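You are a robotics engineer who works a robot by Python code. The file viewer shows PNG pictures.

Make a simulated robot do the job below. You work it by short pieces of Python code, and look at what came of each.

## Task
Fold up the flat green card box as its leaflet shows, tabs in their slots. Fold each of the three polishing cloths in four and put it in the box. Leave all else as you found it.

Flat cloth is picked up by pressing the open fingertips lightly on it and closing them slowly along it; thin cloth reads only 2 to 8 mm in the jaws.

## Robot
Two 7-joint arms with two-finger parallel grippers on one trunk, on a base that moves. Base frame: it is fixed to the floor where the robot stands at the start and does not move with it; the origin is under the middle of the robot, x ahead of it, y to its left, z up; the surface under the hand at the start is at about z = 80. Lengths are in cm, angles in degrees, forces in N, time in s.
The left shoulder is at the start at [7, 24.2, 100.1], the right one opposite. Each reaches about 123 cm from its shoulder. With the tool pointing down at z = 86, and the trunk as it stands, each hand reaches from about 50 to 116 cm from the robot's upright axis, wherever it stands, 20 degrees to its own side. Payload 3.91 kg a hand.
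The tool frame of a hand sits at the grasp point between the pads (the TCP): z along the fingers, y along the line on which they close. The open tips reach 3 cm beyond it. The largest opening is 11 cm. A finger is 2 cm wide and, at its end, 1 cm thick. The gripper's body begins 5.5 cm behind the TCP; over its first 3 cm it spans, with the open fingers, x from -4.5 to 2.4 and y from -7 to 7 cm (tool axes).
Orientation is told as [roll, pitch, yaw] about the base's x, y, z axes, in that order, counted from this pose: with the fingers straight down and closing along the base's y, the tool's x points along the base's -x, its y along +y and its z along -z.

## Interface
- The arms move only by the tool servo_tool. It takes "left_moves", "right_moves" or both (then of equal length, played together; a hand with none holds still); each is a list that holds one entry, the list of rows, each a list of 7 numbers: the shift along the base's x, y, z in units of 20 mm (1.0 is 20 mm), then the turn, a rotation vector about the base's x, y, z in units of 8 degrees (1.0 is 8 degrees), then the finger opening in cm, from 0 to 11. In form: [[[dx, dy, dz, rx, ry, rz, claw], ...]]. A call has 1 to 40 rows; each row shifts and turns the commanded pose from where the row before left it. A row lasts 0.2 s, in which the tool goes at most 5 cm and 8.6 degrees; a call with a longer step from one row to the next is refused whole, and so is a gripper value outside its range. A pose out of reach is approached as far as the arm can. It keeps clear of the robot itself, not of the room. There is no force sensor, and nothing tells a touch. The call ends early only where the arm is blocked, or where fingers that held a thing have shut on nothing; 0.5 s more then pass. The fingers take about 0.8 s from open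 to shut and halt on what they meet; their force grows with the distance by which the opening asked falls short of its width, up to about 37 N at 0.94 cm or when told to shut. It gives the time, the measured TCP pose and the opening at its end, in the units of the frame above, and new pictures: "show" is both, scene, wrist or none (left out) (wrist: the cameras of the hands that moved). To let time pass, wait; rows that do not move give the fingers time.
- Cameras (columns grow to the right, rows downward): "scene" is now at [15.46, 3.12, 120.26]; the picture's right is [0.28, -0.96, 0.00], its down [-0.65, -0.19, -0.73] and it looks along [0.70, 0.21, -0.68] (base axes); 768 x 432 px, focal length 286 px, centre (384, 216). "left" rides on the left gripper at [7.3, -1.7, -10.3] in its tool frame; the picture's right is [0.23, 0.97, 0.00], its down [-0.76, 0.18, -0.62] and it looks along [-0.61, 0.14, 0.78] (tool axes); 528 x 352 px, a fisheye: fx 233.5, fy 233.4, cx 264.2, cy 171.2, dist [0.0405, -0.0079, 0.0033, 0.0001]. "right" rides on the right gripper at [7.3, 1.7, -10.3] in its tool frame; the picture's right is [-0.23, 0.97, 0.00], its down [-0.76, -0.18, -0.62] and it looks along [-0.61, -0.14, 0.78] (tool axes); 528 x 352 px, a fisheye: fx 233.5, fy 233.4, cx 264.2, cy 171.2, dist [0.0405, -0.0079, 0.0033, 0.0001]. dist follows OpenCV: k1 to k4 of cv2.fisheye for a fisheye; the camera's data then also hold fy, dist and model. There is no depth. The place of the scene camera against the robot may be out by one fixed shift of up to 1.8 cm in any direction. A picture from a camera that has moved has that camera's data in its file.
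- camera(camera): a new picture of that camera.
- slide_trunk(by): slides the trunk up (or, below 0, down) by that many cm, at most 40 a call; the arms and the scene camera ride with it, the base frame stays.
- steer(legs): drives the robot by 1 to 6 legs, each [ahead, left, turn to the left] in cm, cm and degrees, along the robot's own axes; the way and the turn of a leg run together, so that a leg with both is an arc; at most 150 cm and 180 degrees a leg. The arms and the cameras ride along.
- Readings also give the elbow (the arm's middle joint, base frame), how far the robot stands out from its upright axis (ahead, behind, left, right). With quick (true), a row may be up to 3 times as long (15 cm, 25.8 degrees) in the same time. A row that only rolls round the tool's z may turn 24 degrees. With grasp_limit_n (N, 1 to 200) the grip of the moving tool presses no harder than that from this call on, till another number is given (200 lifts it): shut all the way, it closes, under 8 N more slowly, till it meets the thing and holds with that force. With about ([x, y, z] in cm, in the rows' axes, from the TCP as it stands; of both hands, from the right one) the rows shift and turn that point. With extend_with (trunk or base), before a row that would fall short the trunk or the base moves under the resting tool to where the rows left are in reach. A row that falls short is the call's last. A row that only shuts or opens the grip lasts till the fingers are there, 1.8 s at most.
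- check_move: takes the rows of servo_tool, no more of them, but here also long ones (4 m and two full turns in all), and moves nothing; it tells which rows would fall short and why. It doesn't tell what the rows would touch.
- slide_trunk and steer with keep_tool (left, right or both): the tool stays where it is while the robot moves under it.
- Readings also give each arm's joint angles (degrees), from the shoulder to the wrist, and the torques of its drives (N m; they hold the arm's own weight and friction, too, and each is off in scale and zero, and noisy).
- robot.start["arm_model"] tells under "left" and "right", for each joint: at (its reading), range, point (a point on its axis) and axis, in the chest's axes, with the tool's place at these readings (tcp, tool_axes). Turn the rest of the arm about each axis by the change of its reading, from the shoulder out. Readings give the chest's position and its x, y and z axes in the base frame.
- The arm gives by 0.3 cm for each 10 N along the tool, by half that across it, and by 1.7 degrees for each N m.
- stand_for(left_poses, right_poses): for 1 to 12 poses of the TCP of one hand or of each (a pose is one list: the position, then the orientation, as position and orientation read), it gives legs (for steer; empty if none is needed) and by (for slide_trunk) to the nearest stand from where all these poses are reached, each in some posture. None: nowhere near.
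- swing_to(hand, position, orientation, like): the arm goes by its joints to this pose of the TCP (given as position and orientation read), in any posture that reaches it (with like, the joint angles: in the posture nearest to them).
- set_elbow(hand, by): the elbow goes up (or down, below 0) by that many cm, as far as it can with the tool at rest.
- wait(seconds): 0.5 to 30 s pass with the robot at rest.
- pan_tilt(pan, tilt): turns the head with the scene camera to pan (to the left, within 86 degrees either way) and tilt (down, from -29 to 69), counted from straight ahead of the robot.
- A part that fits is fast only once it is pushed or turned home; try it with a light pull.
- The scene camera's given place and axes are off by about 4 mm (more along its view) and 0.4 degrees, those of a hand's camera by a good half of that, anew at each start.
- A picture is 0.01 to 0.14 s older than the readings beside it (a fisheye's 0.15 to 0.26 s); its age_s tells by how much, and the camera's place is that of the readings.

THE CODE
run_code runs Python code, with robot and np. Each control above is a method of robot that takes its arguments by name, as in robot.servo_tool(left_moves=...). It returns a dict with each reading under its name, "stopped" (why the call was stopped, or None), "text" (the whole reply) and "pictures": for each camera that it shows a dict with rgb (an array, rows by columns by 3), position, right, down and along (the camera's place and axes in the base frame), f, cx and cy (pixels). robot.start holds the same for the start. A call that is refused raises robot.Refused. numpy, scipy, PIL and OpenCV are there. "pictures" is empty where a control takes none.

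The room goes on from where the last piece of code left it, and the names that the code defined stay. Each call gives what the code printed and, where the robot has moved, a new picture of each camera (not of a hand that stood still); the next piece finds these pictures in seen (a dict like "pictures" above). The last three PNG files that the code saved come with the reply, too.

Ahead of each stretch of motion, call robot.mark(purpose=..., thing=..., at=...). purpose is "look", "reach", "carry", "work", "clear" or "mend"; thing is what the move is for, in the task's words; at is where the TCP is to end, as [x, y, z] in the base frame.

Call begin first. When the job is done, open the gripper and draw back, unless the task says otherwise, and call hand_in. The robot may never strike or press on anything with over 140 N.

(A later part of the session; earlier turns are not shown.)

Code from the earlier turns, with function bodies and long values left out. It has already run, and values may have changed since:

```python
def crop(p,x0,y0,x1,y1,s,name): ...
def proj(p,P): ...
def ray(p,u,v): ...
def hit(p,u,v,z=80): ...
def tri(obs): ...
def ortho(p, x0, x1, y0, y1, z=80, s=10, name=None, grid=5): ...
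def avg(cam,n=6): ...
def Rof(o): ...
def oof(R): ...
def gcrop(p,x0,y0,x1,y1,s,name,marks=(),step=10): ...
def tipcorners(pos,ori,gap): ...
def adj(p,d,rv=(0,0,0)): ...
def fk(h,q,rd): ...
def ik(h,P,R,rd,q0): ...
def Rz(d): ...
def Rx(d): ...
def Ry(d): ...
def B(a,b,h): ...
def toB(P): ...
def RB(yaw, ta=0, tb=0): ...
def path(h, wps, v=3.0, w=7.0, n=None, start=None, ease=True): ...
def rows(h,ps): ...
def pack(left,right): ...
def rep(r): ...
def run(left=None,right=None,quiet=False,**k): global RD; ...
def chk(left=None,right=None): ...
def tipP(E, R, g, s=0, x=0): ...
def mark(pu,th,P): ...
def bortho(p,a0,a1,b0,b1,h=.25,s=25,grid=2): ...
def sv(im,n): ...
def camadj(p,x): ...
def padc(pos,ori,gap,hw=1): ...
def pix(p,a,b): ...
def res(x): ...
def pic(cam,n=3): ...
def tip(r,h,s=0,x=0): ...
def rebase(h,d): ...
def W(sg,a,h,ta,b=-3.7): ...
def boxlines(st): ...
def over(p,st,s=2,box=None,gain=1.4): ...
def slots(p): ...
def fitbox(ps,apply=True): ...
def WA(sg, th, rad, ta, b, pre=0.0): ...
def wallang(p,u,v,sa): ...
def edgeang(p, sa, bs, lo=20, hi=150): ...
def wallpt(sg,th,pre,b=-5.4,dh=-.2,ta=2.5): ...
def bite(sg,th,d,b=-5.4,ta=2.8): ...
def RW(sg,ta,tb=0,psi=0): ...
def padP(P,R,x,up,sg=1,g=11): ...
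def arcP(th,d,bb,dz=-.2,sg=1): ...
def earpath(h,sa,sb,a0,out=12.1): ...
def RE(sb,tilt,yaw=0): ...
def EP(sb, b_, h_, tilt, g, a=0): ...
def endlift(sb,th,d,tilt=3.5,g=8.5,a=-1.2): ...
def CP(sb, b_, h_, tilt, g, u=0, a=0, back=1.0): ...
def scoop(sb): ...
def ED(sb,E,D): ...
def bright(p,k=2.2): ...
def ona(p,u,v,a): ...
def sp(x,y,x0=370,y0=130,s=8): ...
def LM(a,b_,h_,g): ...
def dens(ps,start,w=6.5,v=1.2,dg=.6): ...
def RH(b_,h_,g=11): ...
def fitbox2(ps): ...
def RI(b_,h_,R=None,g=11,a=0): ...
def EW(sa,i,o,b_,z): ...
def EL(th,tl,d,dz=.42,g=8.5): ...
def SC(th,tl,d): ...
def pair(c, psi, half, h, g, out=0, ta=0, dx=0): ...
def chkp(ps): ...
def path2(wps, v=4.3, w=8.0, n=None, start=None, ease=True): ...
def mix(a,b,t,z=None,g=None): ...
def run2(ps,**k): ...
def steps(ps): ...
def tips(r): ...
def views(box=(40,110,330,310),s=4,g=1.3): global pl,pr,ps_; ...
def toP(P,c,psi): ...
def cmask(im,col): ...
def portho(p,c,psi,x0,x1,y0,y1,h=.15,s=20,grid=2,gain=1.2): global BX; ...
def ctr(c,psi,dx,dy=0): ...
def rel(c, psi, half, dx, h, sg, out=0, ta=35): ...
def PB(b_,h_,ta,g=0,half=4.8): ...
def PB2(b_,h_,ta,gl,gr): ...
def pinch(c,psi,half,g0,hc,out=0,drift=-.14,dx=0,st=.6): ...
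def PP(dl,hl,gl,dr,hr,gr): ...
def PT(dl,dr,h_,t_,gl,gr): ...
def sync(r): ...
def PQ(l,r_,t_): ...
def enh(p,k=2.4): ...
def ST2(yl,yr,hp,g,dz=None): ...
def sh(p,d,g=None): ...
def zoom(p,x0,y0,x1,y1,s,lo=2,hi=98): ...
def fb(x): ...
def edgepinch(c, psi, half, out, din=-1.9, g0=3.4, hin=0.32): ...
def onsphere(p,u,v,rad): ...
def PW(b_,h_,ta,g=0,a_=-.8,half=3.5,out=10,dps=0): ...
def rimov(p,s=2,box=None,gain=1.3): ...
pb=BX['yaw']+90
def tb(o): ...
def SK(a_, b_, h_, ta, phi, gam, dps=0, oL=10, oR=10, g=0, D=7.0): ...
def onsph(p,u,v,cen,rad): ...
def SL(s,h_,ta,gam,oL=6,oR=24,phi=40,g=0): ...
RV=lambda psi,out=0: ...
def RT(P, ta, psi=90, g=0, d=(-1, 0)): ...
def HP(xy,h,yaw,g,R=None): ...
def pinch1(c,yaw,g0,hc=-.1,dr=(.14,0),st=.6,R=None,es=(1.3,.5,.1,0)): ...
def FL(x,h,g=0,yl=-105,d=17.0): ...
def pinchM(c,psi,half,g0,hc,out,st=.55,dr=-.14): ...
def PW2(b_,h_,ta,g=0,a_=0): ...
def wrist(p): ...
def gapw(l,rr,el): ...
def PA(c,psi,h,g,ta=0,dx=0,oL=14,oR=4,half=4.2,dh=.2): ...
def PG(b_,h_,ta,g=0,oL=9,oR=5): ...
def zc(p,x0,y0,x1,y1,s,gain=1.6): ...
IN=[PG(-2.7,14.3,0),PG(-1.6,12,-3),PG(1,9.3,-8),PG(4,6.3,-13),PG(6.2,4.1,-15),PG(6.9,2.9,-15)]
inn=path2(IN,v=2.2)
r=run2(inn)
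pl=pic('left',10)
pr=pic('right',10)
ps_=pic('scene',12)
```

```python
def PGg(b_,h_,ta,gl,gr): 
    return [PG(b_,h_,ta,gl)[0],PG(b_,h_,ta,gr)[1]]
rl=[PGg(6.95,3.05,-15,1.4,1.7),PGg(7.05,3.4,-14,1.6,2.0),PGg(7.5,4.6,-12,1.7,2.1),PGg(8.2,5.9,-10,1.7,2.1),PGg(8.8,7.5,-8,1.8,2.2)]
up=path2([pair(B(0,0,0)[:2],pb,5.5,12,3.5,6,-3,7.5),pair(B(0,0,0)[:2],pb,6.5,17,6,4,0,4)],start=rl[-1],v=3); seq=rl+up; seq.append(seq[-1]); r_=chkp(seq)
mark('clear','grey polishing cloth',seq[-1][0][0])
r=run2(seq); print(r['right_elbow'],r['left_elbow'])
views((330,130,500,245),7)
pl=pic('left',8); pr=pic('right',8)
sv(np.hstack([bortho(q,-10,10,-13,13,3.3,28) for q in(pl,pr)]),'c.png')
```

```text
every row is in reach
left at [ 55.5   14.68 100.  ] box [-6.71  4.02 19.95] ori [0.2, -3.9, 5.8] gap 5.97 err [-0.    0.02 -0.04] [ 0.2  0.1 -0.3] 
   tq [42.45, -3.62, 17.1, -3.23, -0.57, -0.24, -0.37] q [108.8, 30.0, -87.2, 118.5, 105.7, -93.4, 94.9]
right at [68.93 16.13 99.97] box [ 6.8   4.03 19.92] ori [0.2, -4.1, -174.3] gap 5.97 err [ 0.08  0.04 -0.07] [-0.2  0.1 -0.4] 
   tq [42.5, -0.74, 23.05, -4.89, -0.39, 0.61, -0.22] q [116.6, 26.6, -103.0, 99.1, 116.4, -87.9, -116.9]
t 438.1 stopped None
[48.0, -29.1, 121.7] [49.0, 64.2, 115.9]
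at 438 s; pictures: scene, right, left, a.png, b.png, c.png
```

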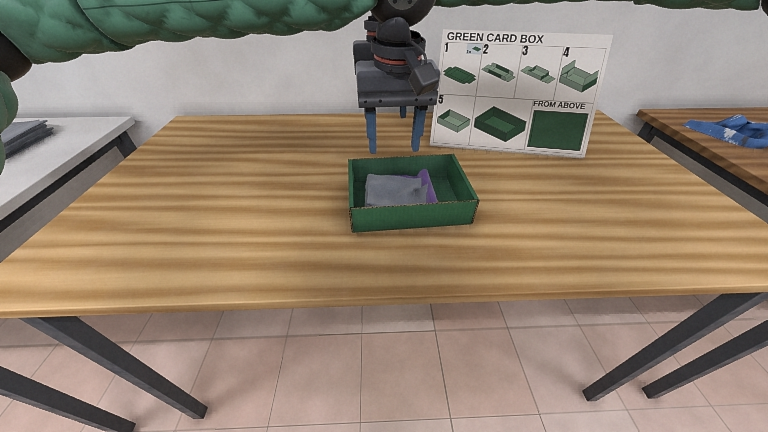

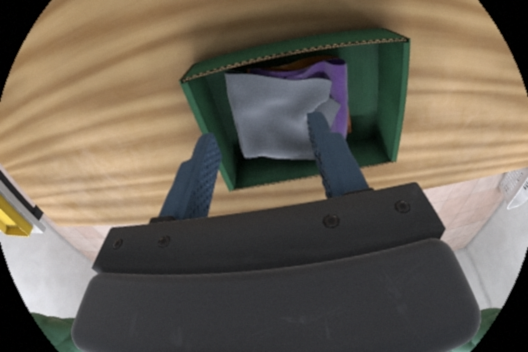

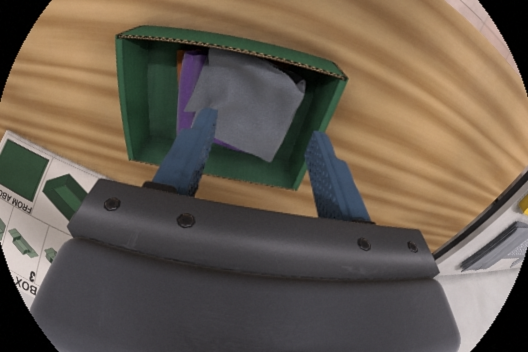

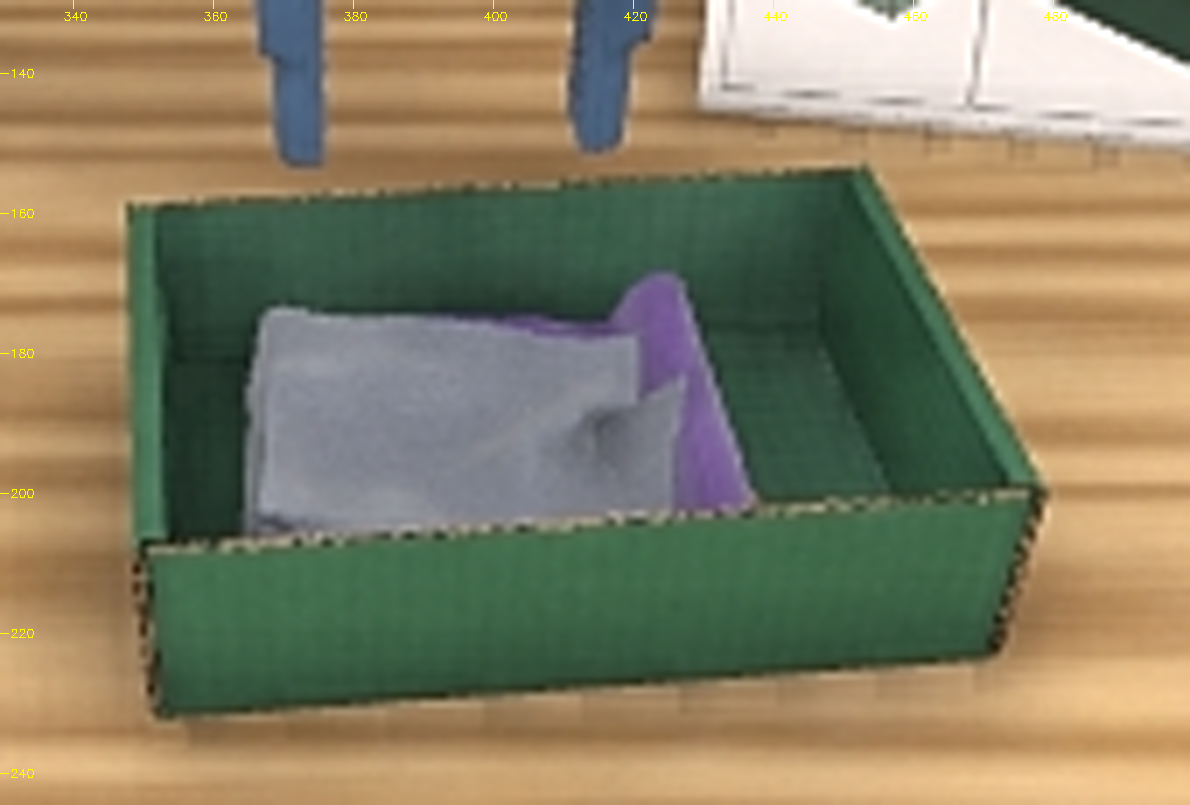

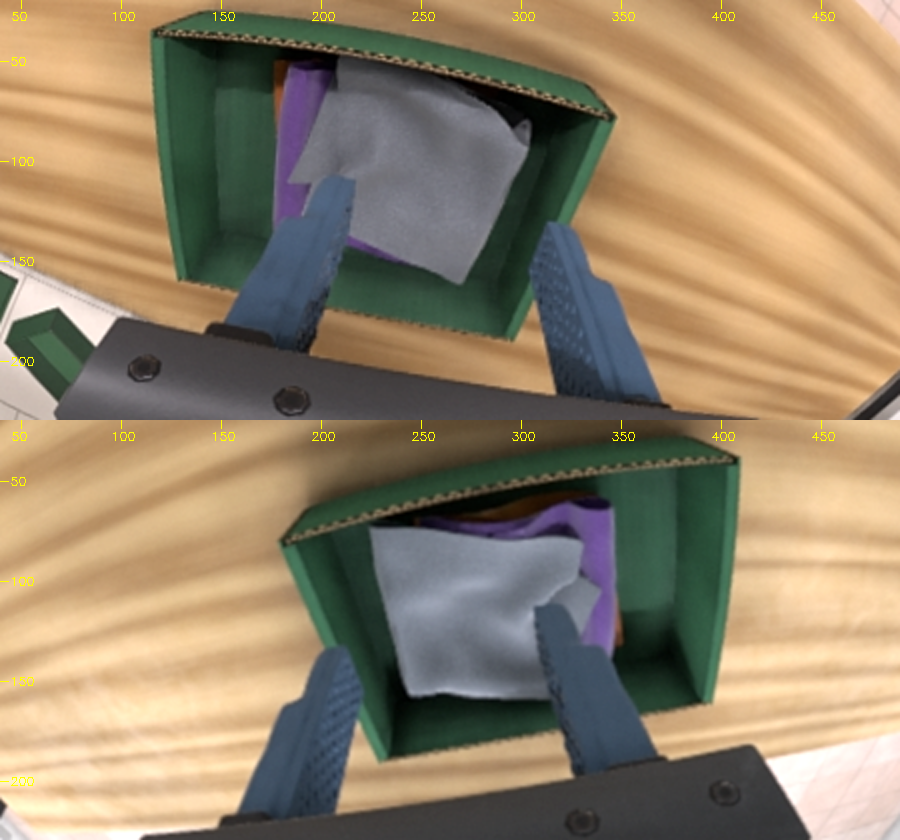

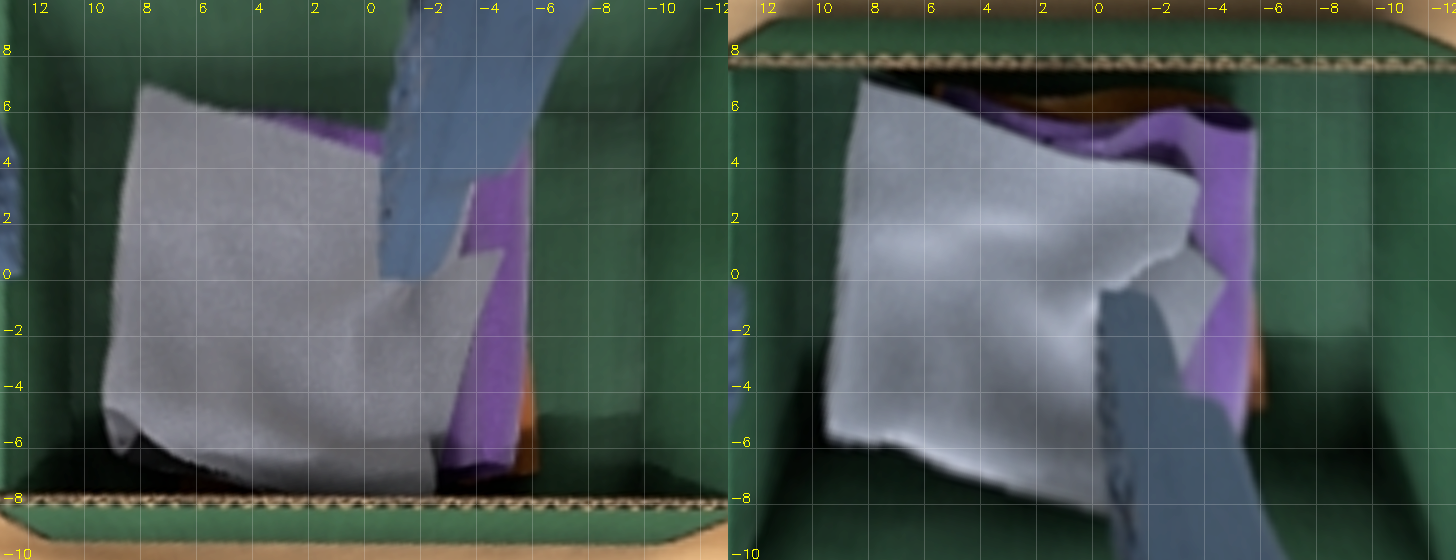

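```python
ps_=pic('scene',12)
sv(np.vstack([zc(pl,105,15,365,200,4,1.9),zc(pr,165,15,425,200,4,1.9)]),'a.png')
st0=robot.start['pictures']['scene']; sv(np.vstack([st0['rgb'],ps_['rgb']]),'b.png')
sv(np.hstack([zc(pl,0,125,110,250,6,1.1),zc(ps_,425,25,620,165,750/140 if False else 5,1.0)[:700].repeat(1,0) if False else np.pad(zc(ps_,425,25,620,165,5,1.0),((0,50),(0,0),(0,0)))]),'c.png')
```

```text
at 438 s; pictures: a.png, b.png, c.png
```

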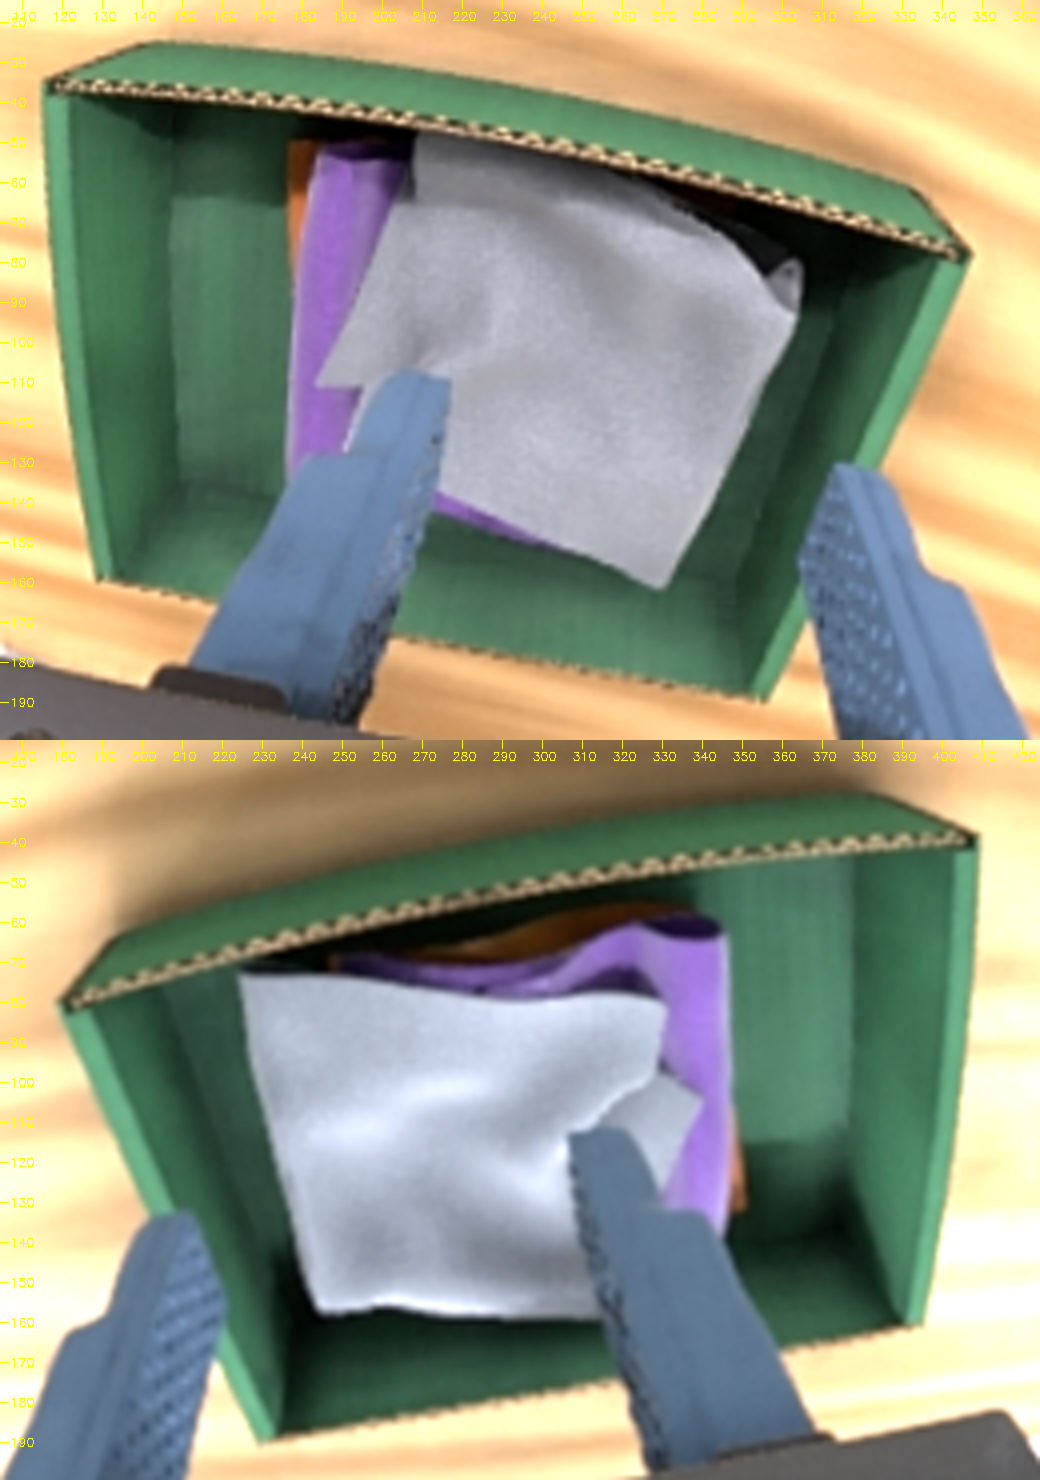

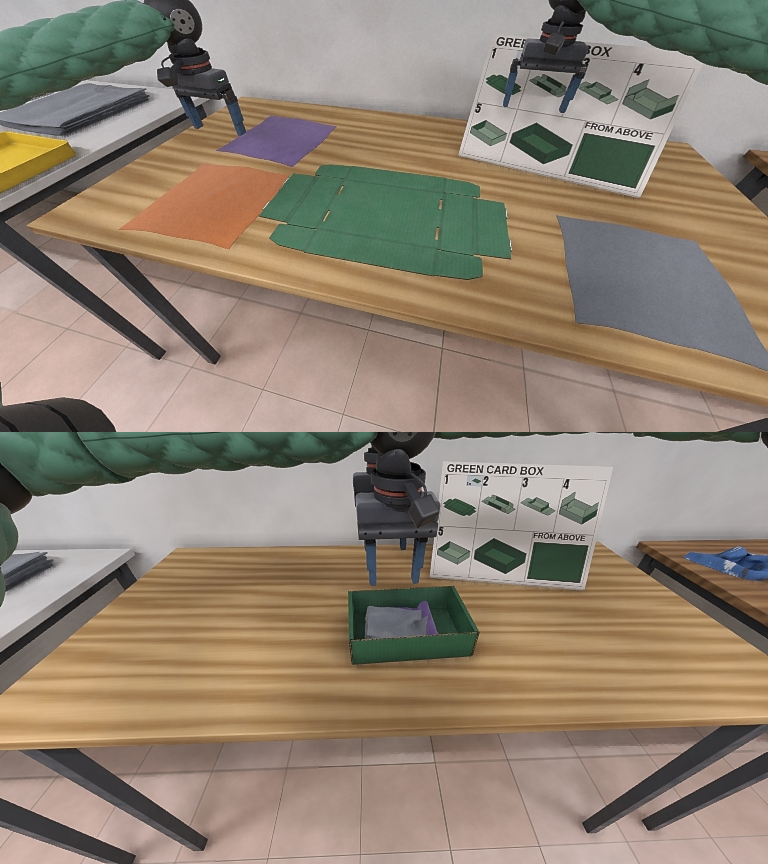

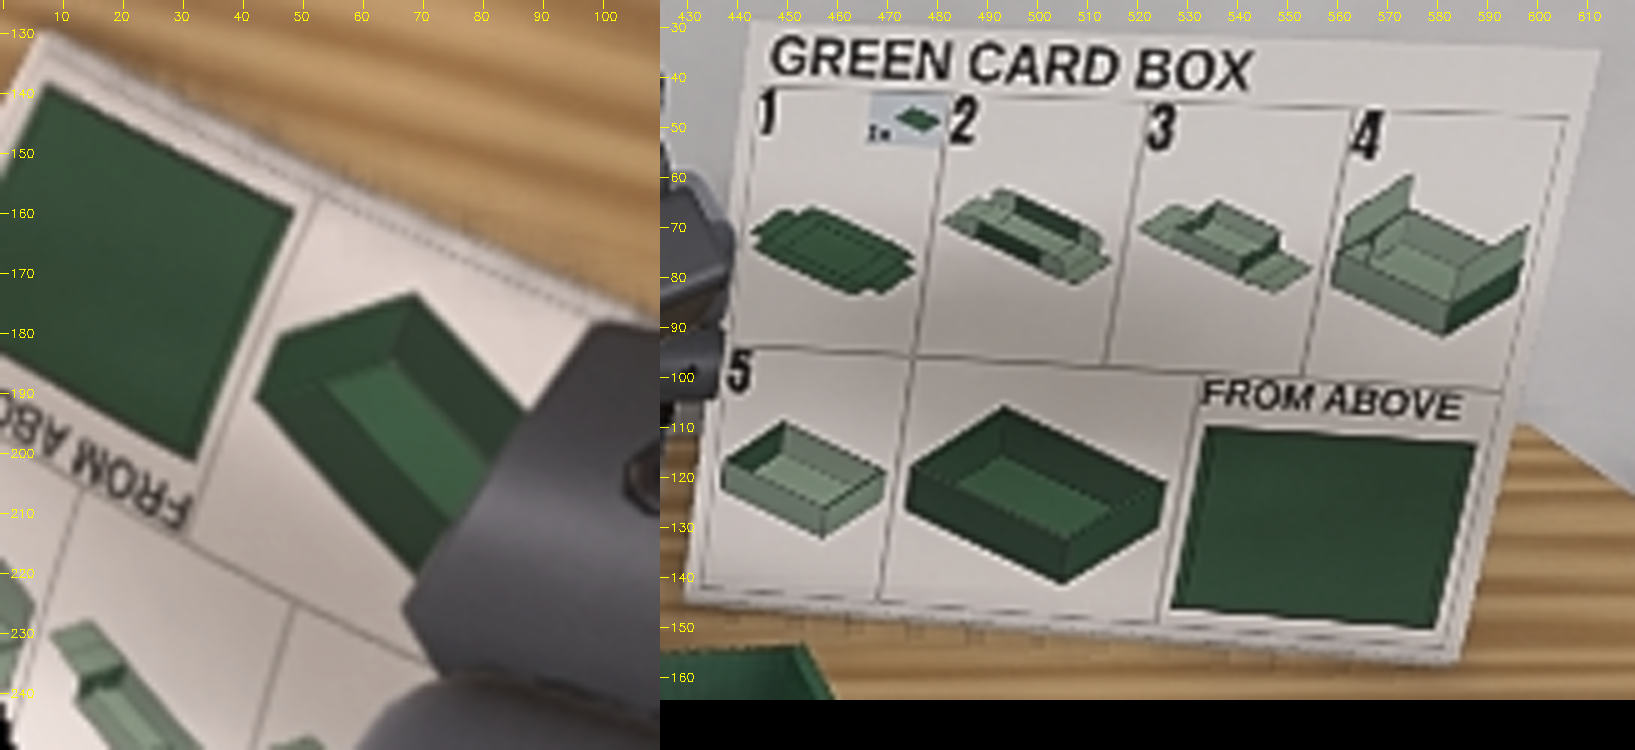

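```python
w=[[HP((54,38),22,0,9),HP((64,-8),22,165,9)]]
ps=path2(w,v=4); ps.append(ps[-1]); r_=chkp(ps)
mark('clear','green card box',ps[-1][0][0])
r=run2(ps); robot.wait(seconds=1.5)
ps_=pic('scene',10); sv(zc(ps_,330,130,500,245,7,1.4),'a.png')
```

```text
every row is in reach
left at [ 54.    38.11 104.95] box [-5.71 27.47 24.9 ] ori [0.0, 0.0, -0.3] gap 9.07 err [ 0.    0.11 -0.1 ] [-0.  -0.  -0.3] 
   tq [33.43, -10.93, 15.26, -3.49, -0.41, -0.22, -0.4] q [110.1, 55.5, -82.9, 123.6, 112.6, -102.7, 71.1]
right at [ 64.05  -8.02 104.95] box [ -0.62 -19.46  24.9 ] ori [0.0, -0.2, 164.7] gap 9.07 err [ 0.05 -0.02 -0.1 ] [ 0.1  0.2 -0.3] 
   tq [31.31, -12.27, 21.69, -5.17, -0.16, 0.84, -0.14] q [125.7, 51.3, -107.0, 111.2, 114.2, -92.9, -107.5]
t 440.5 stopped None
at 442 s; pictures: scene, right, left, a.png
```

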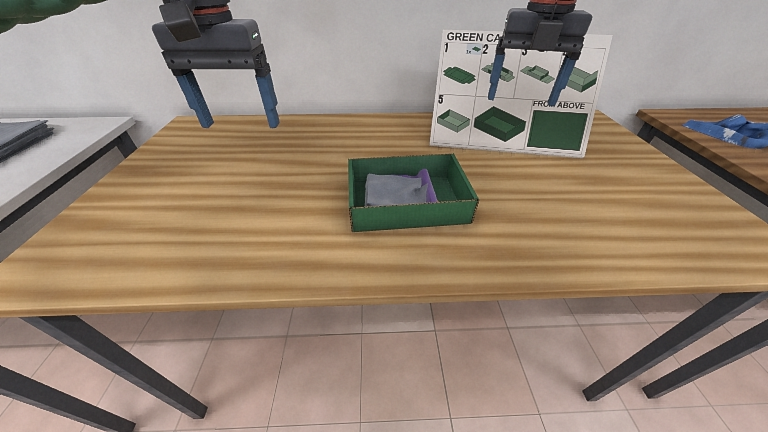

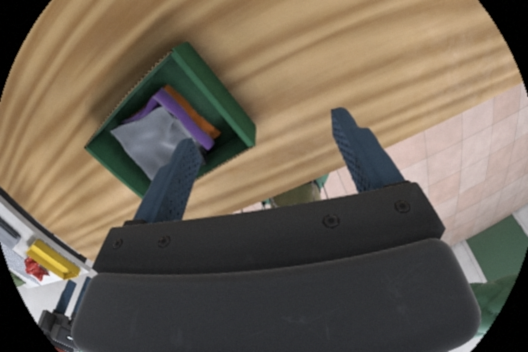

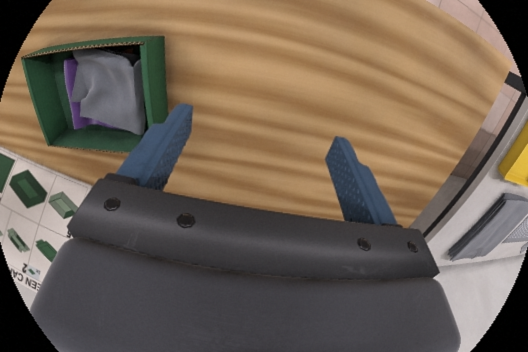

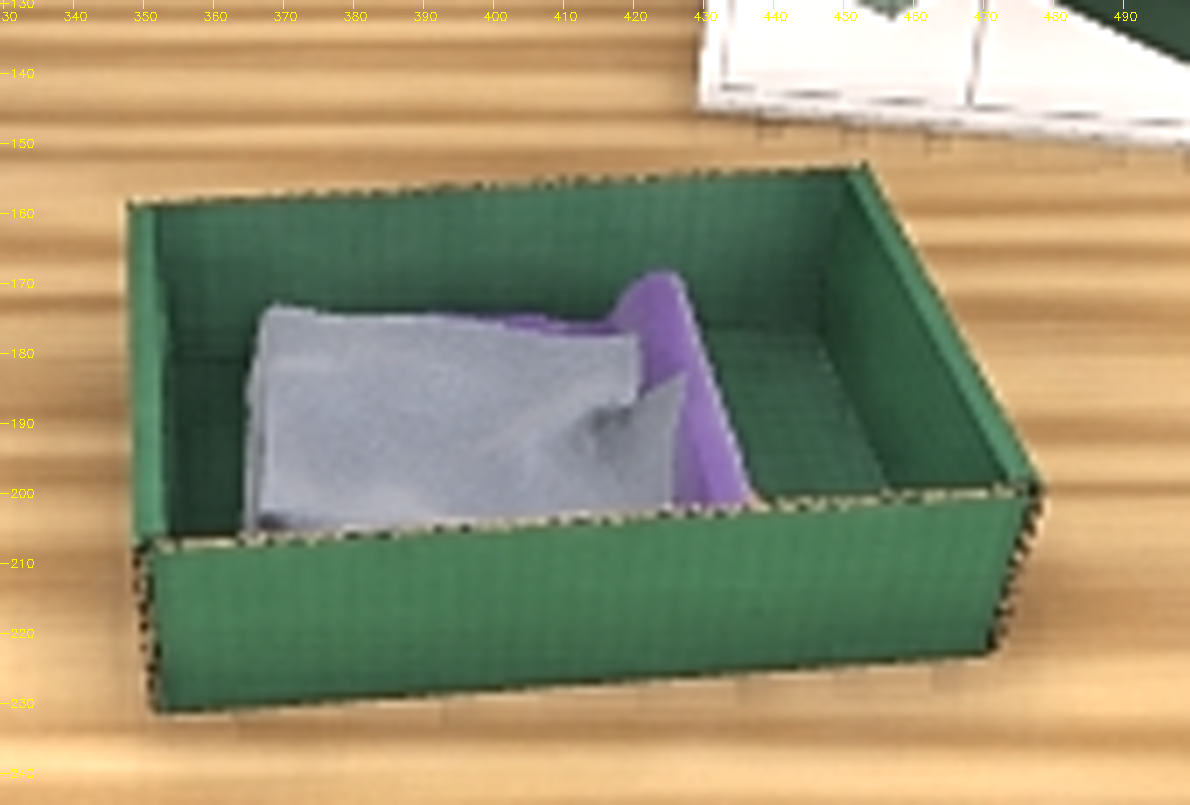

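Request:
hand_in()

```text
Handed in.
```

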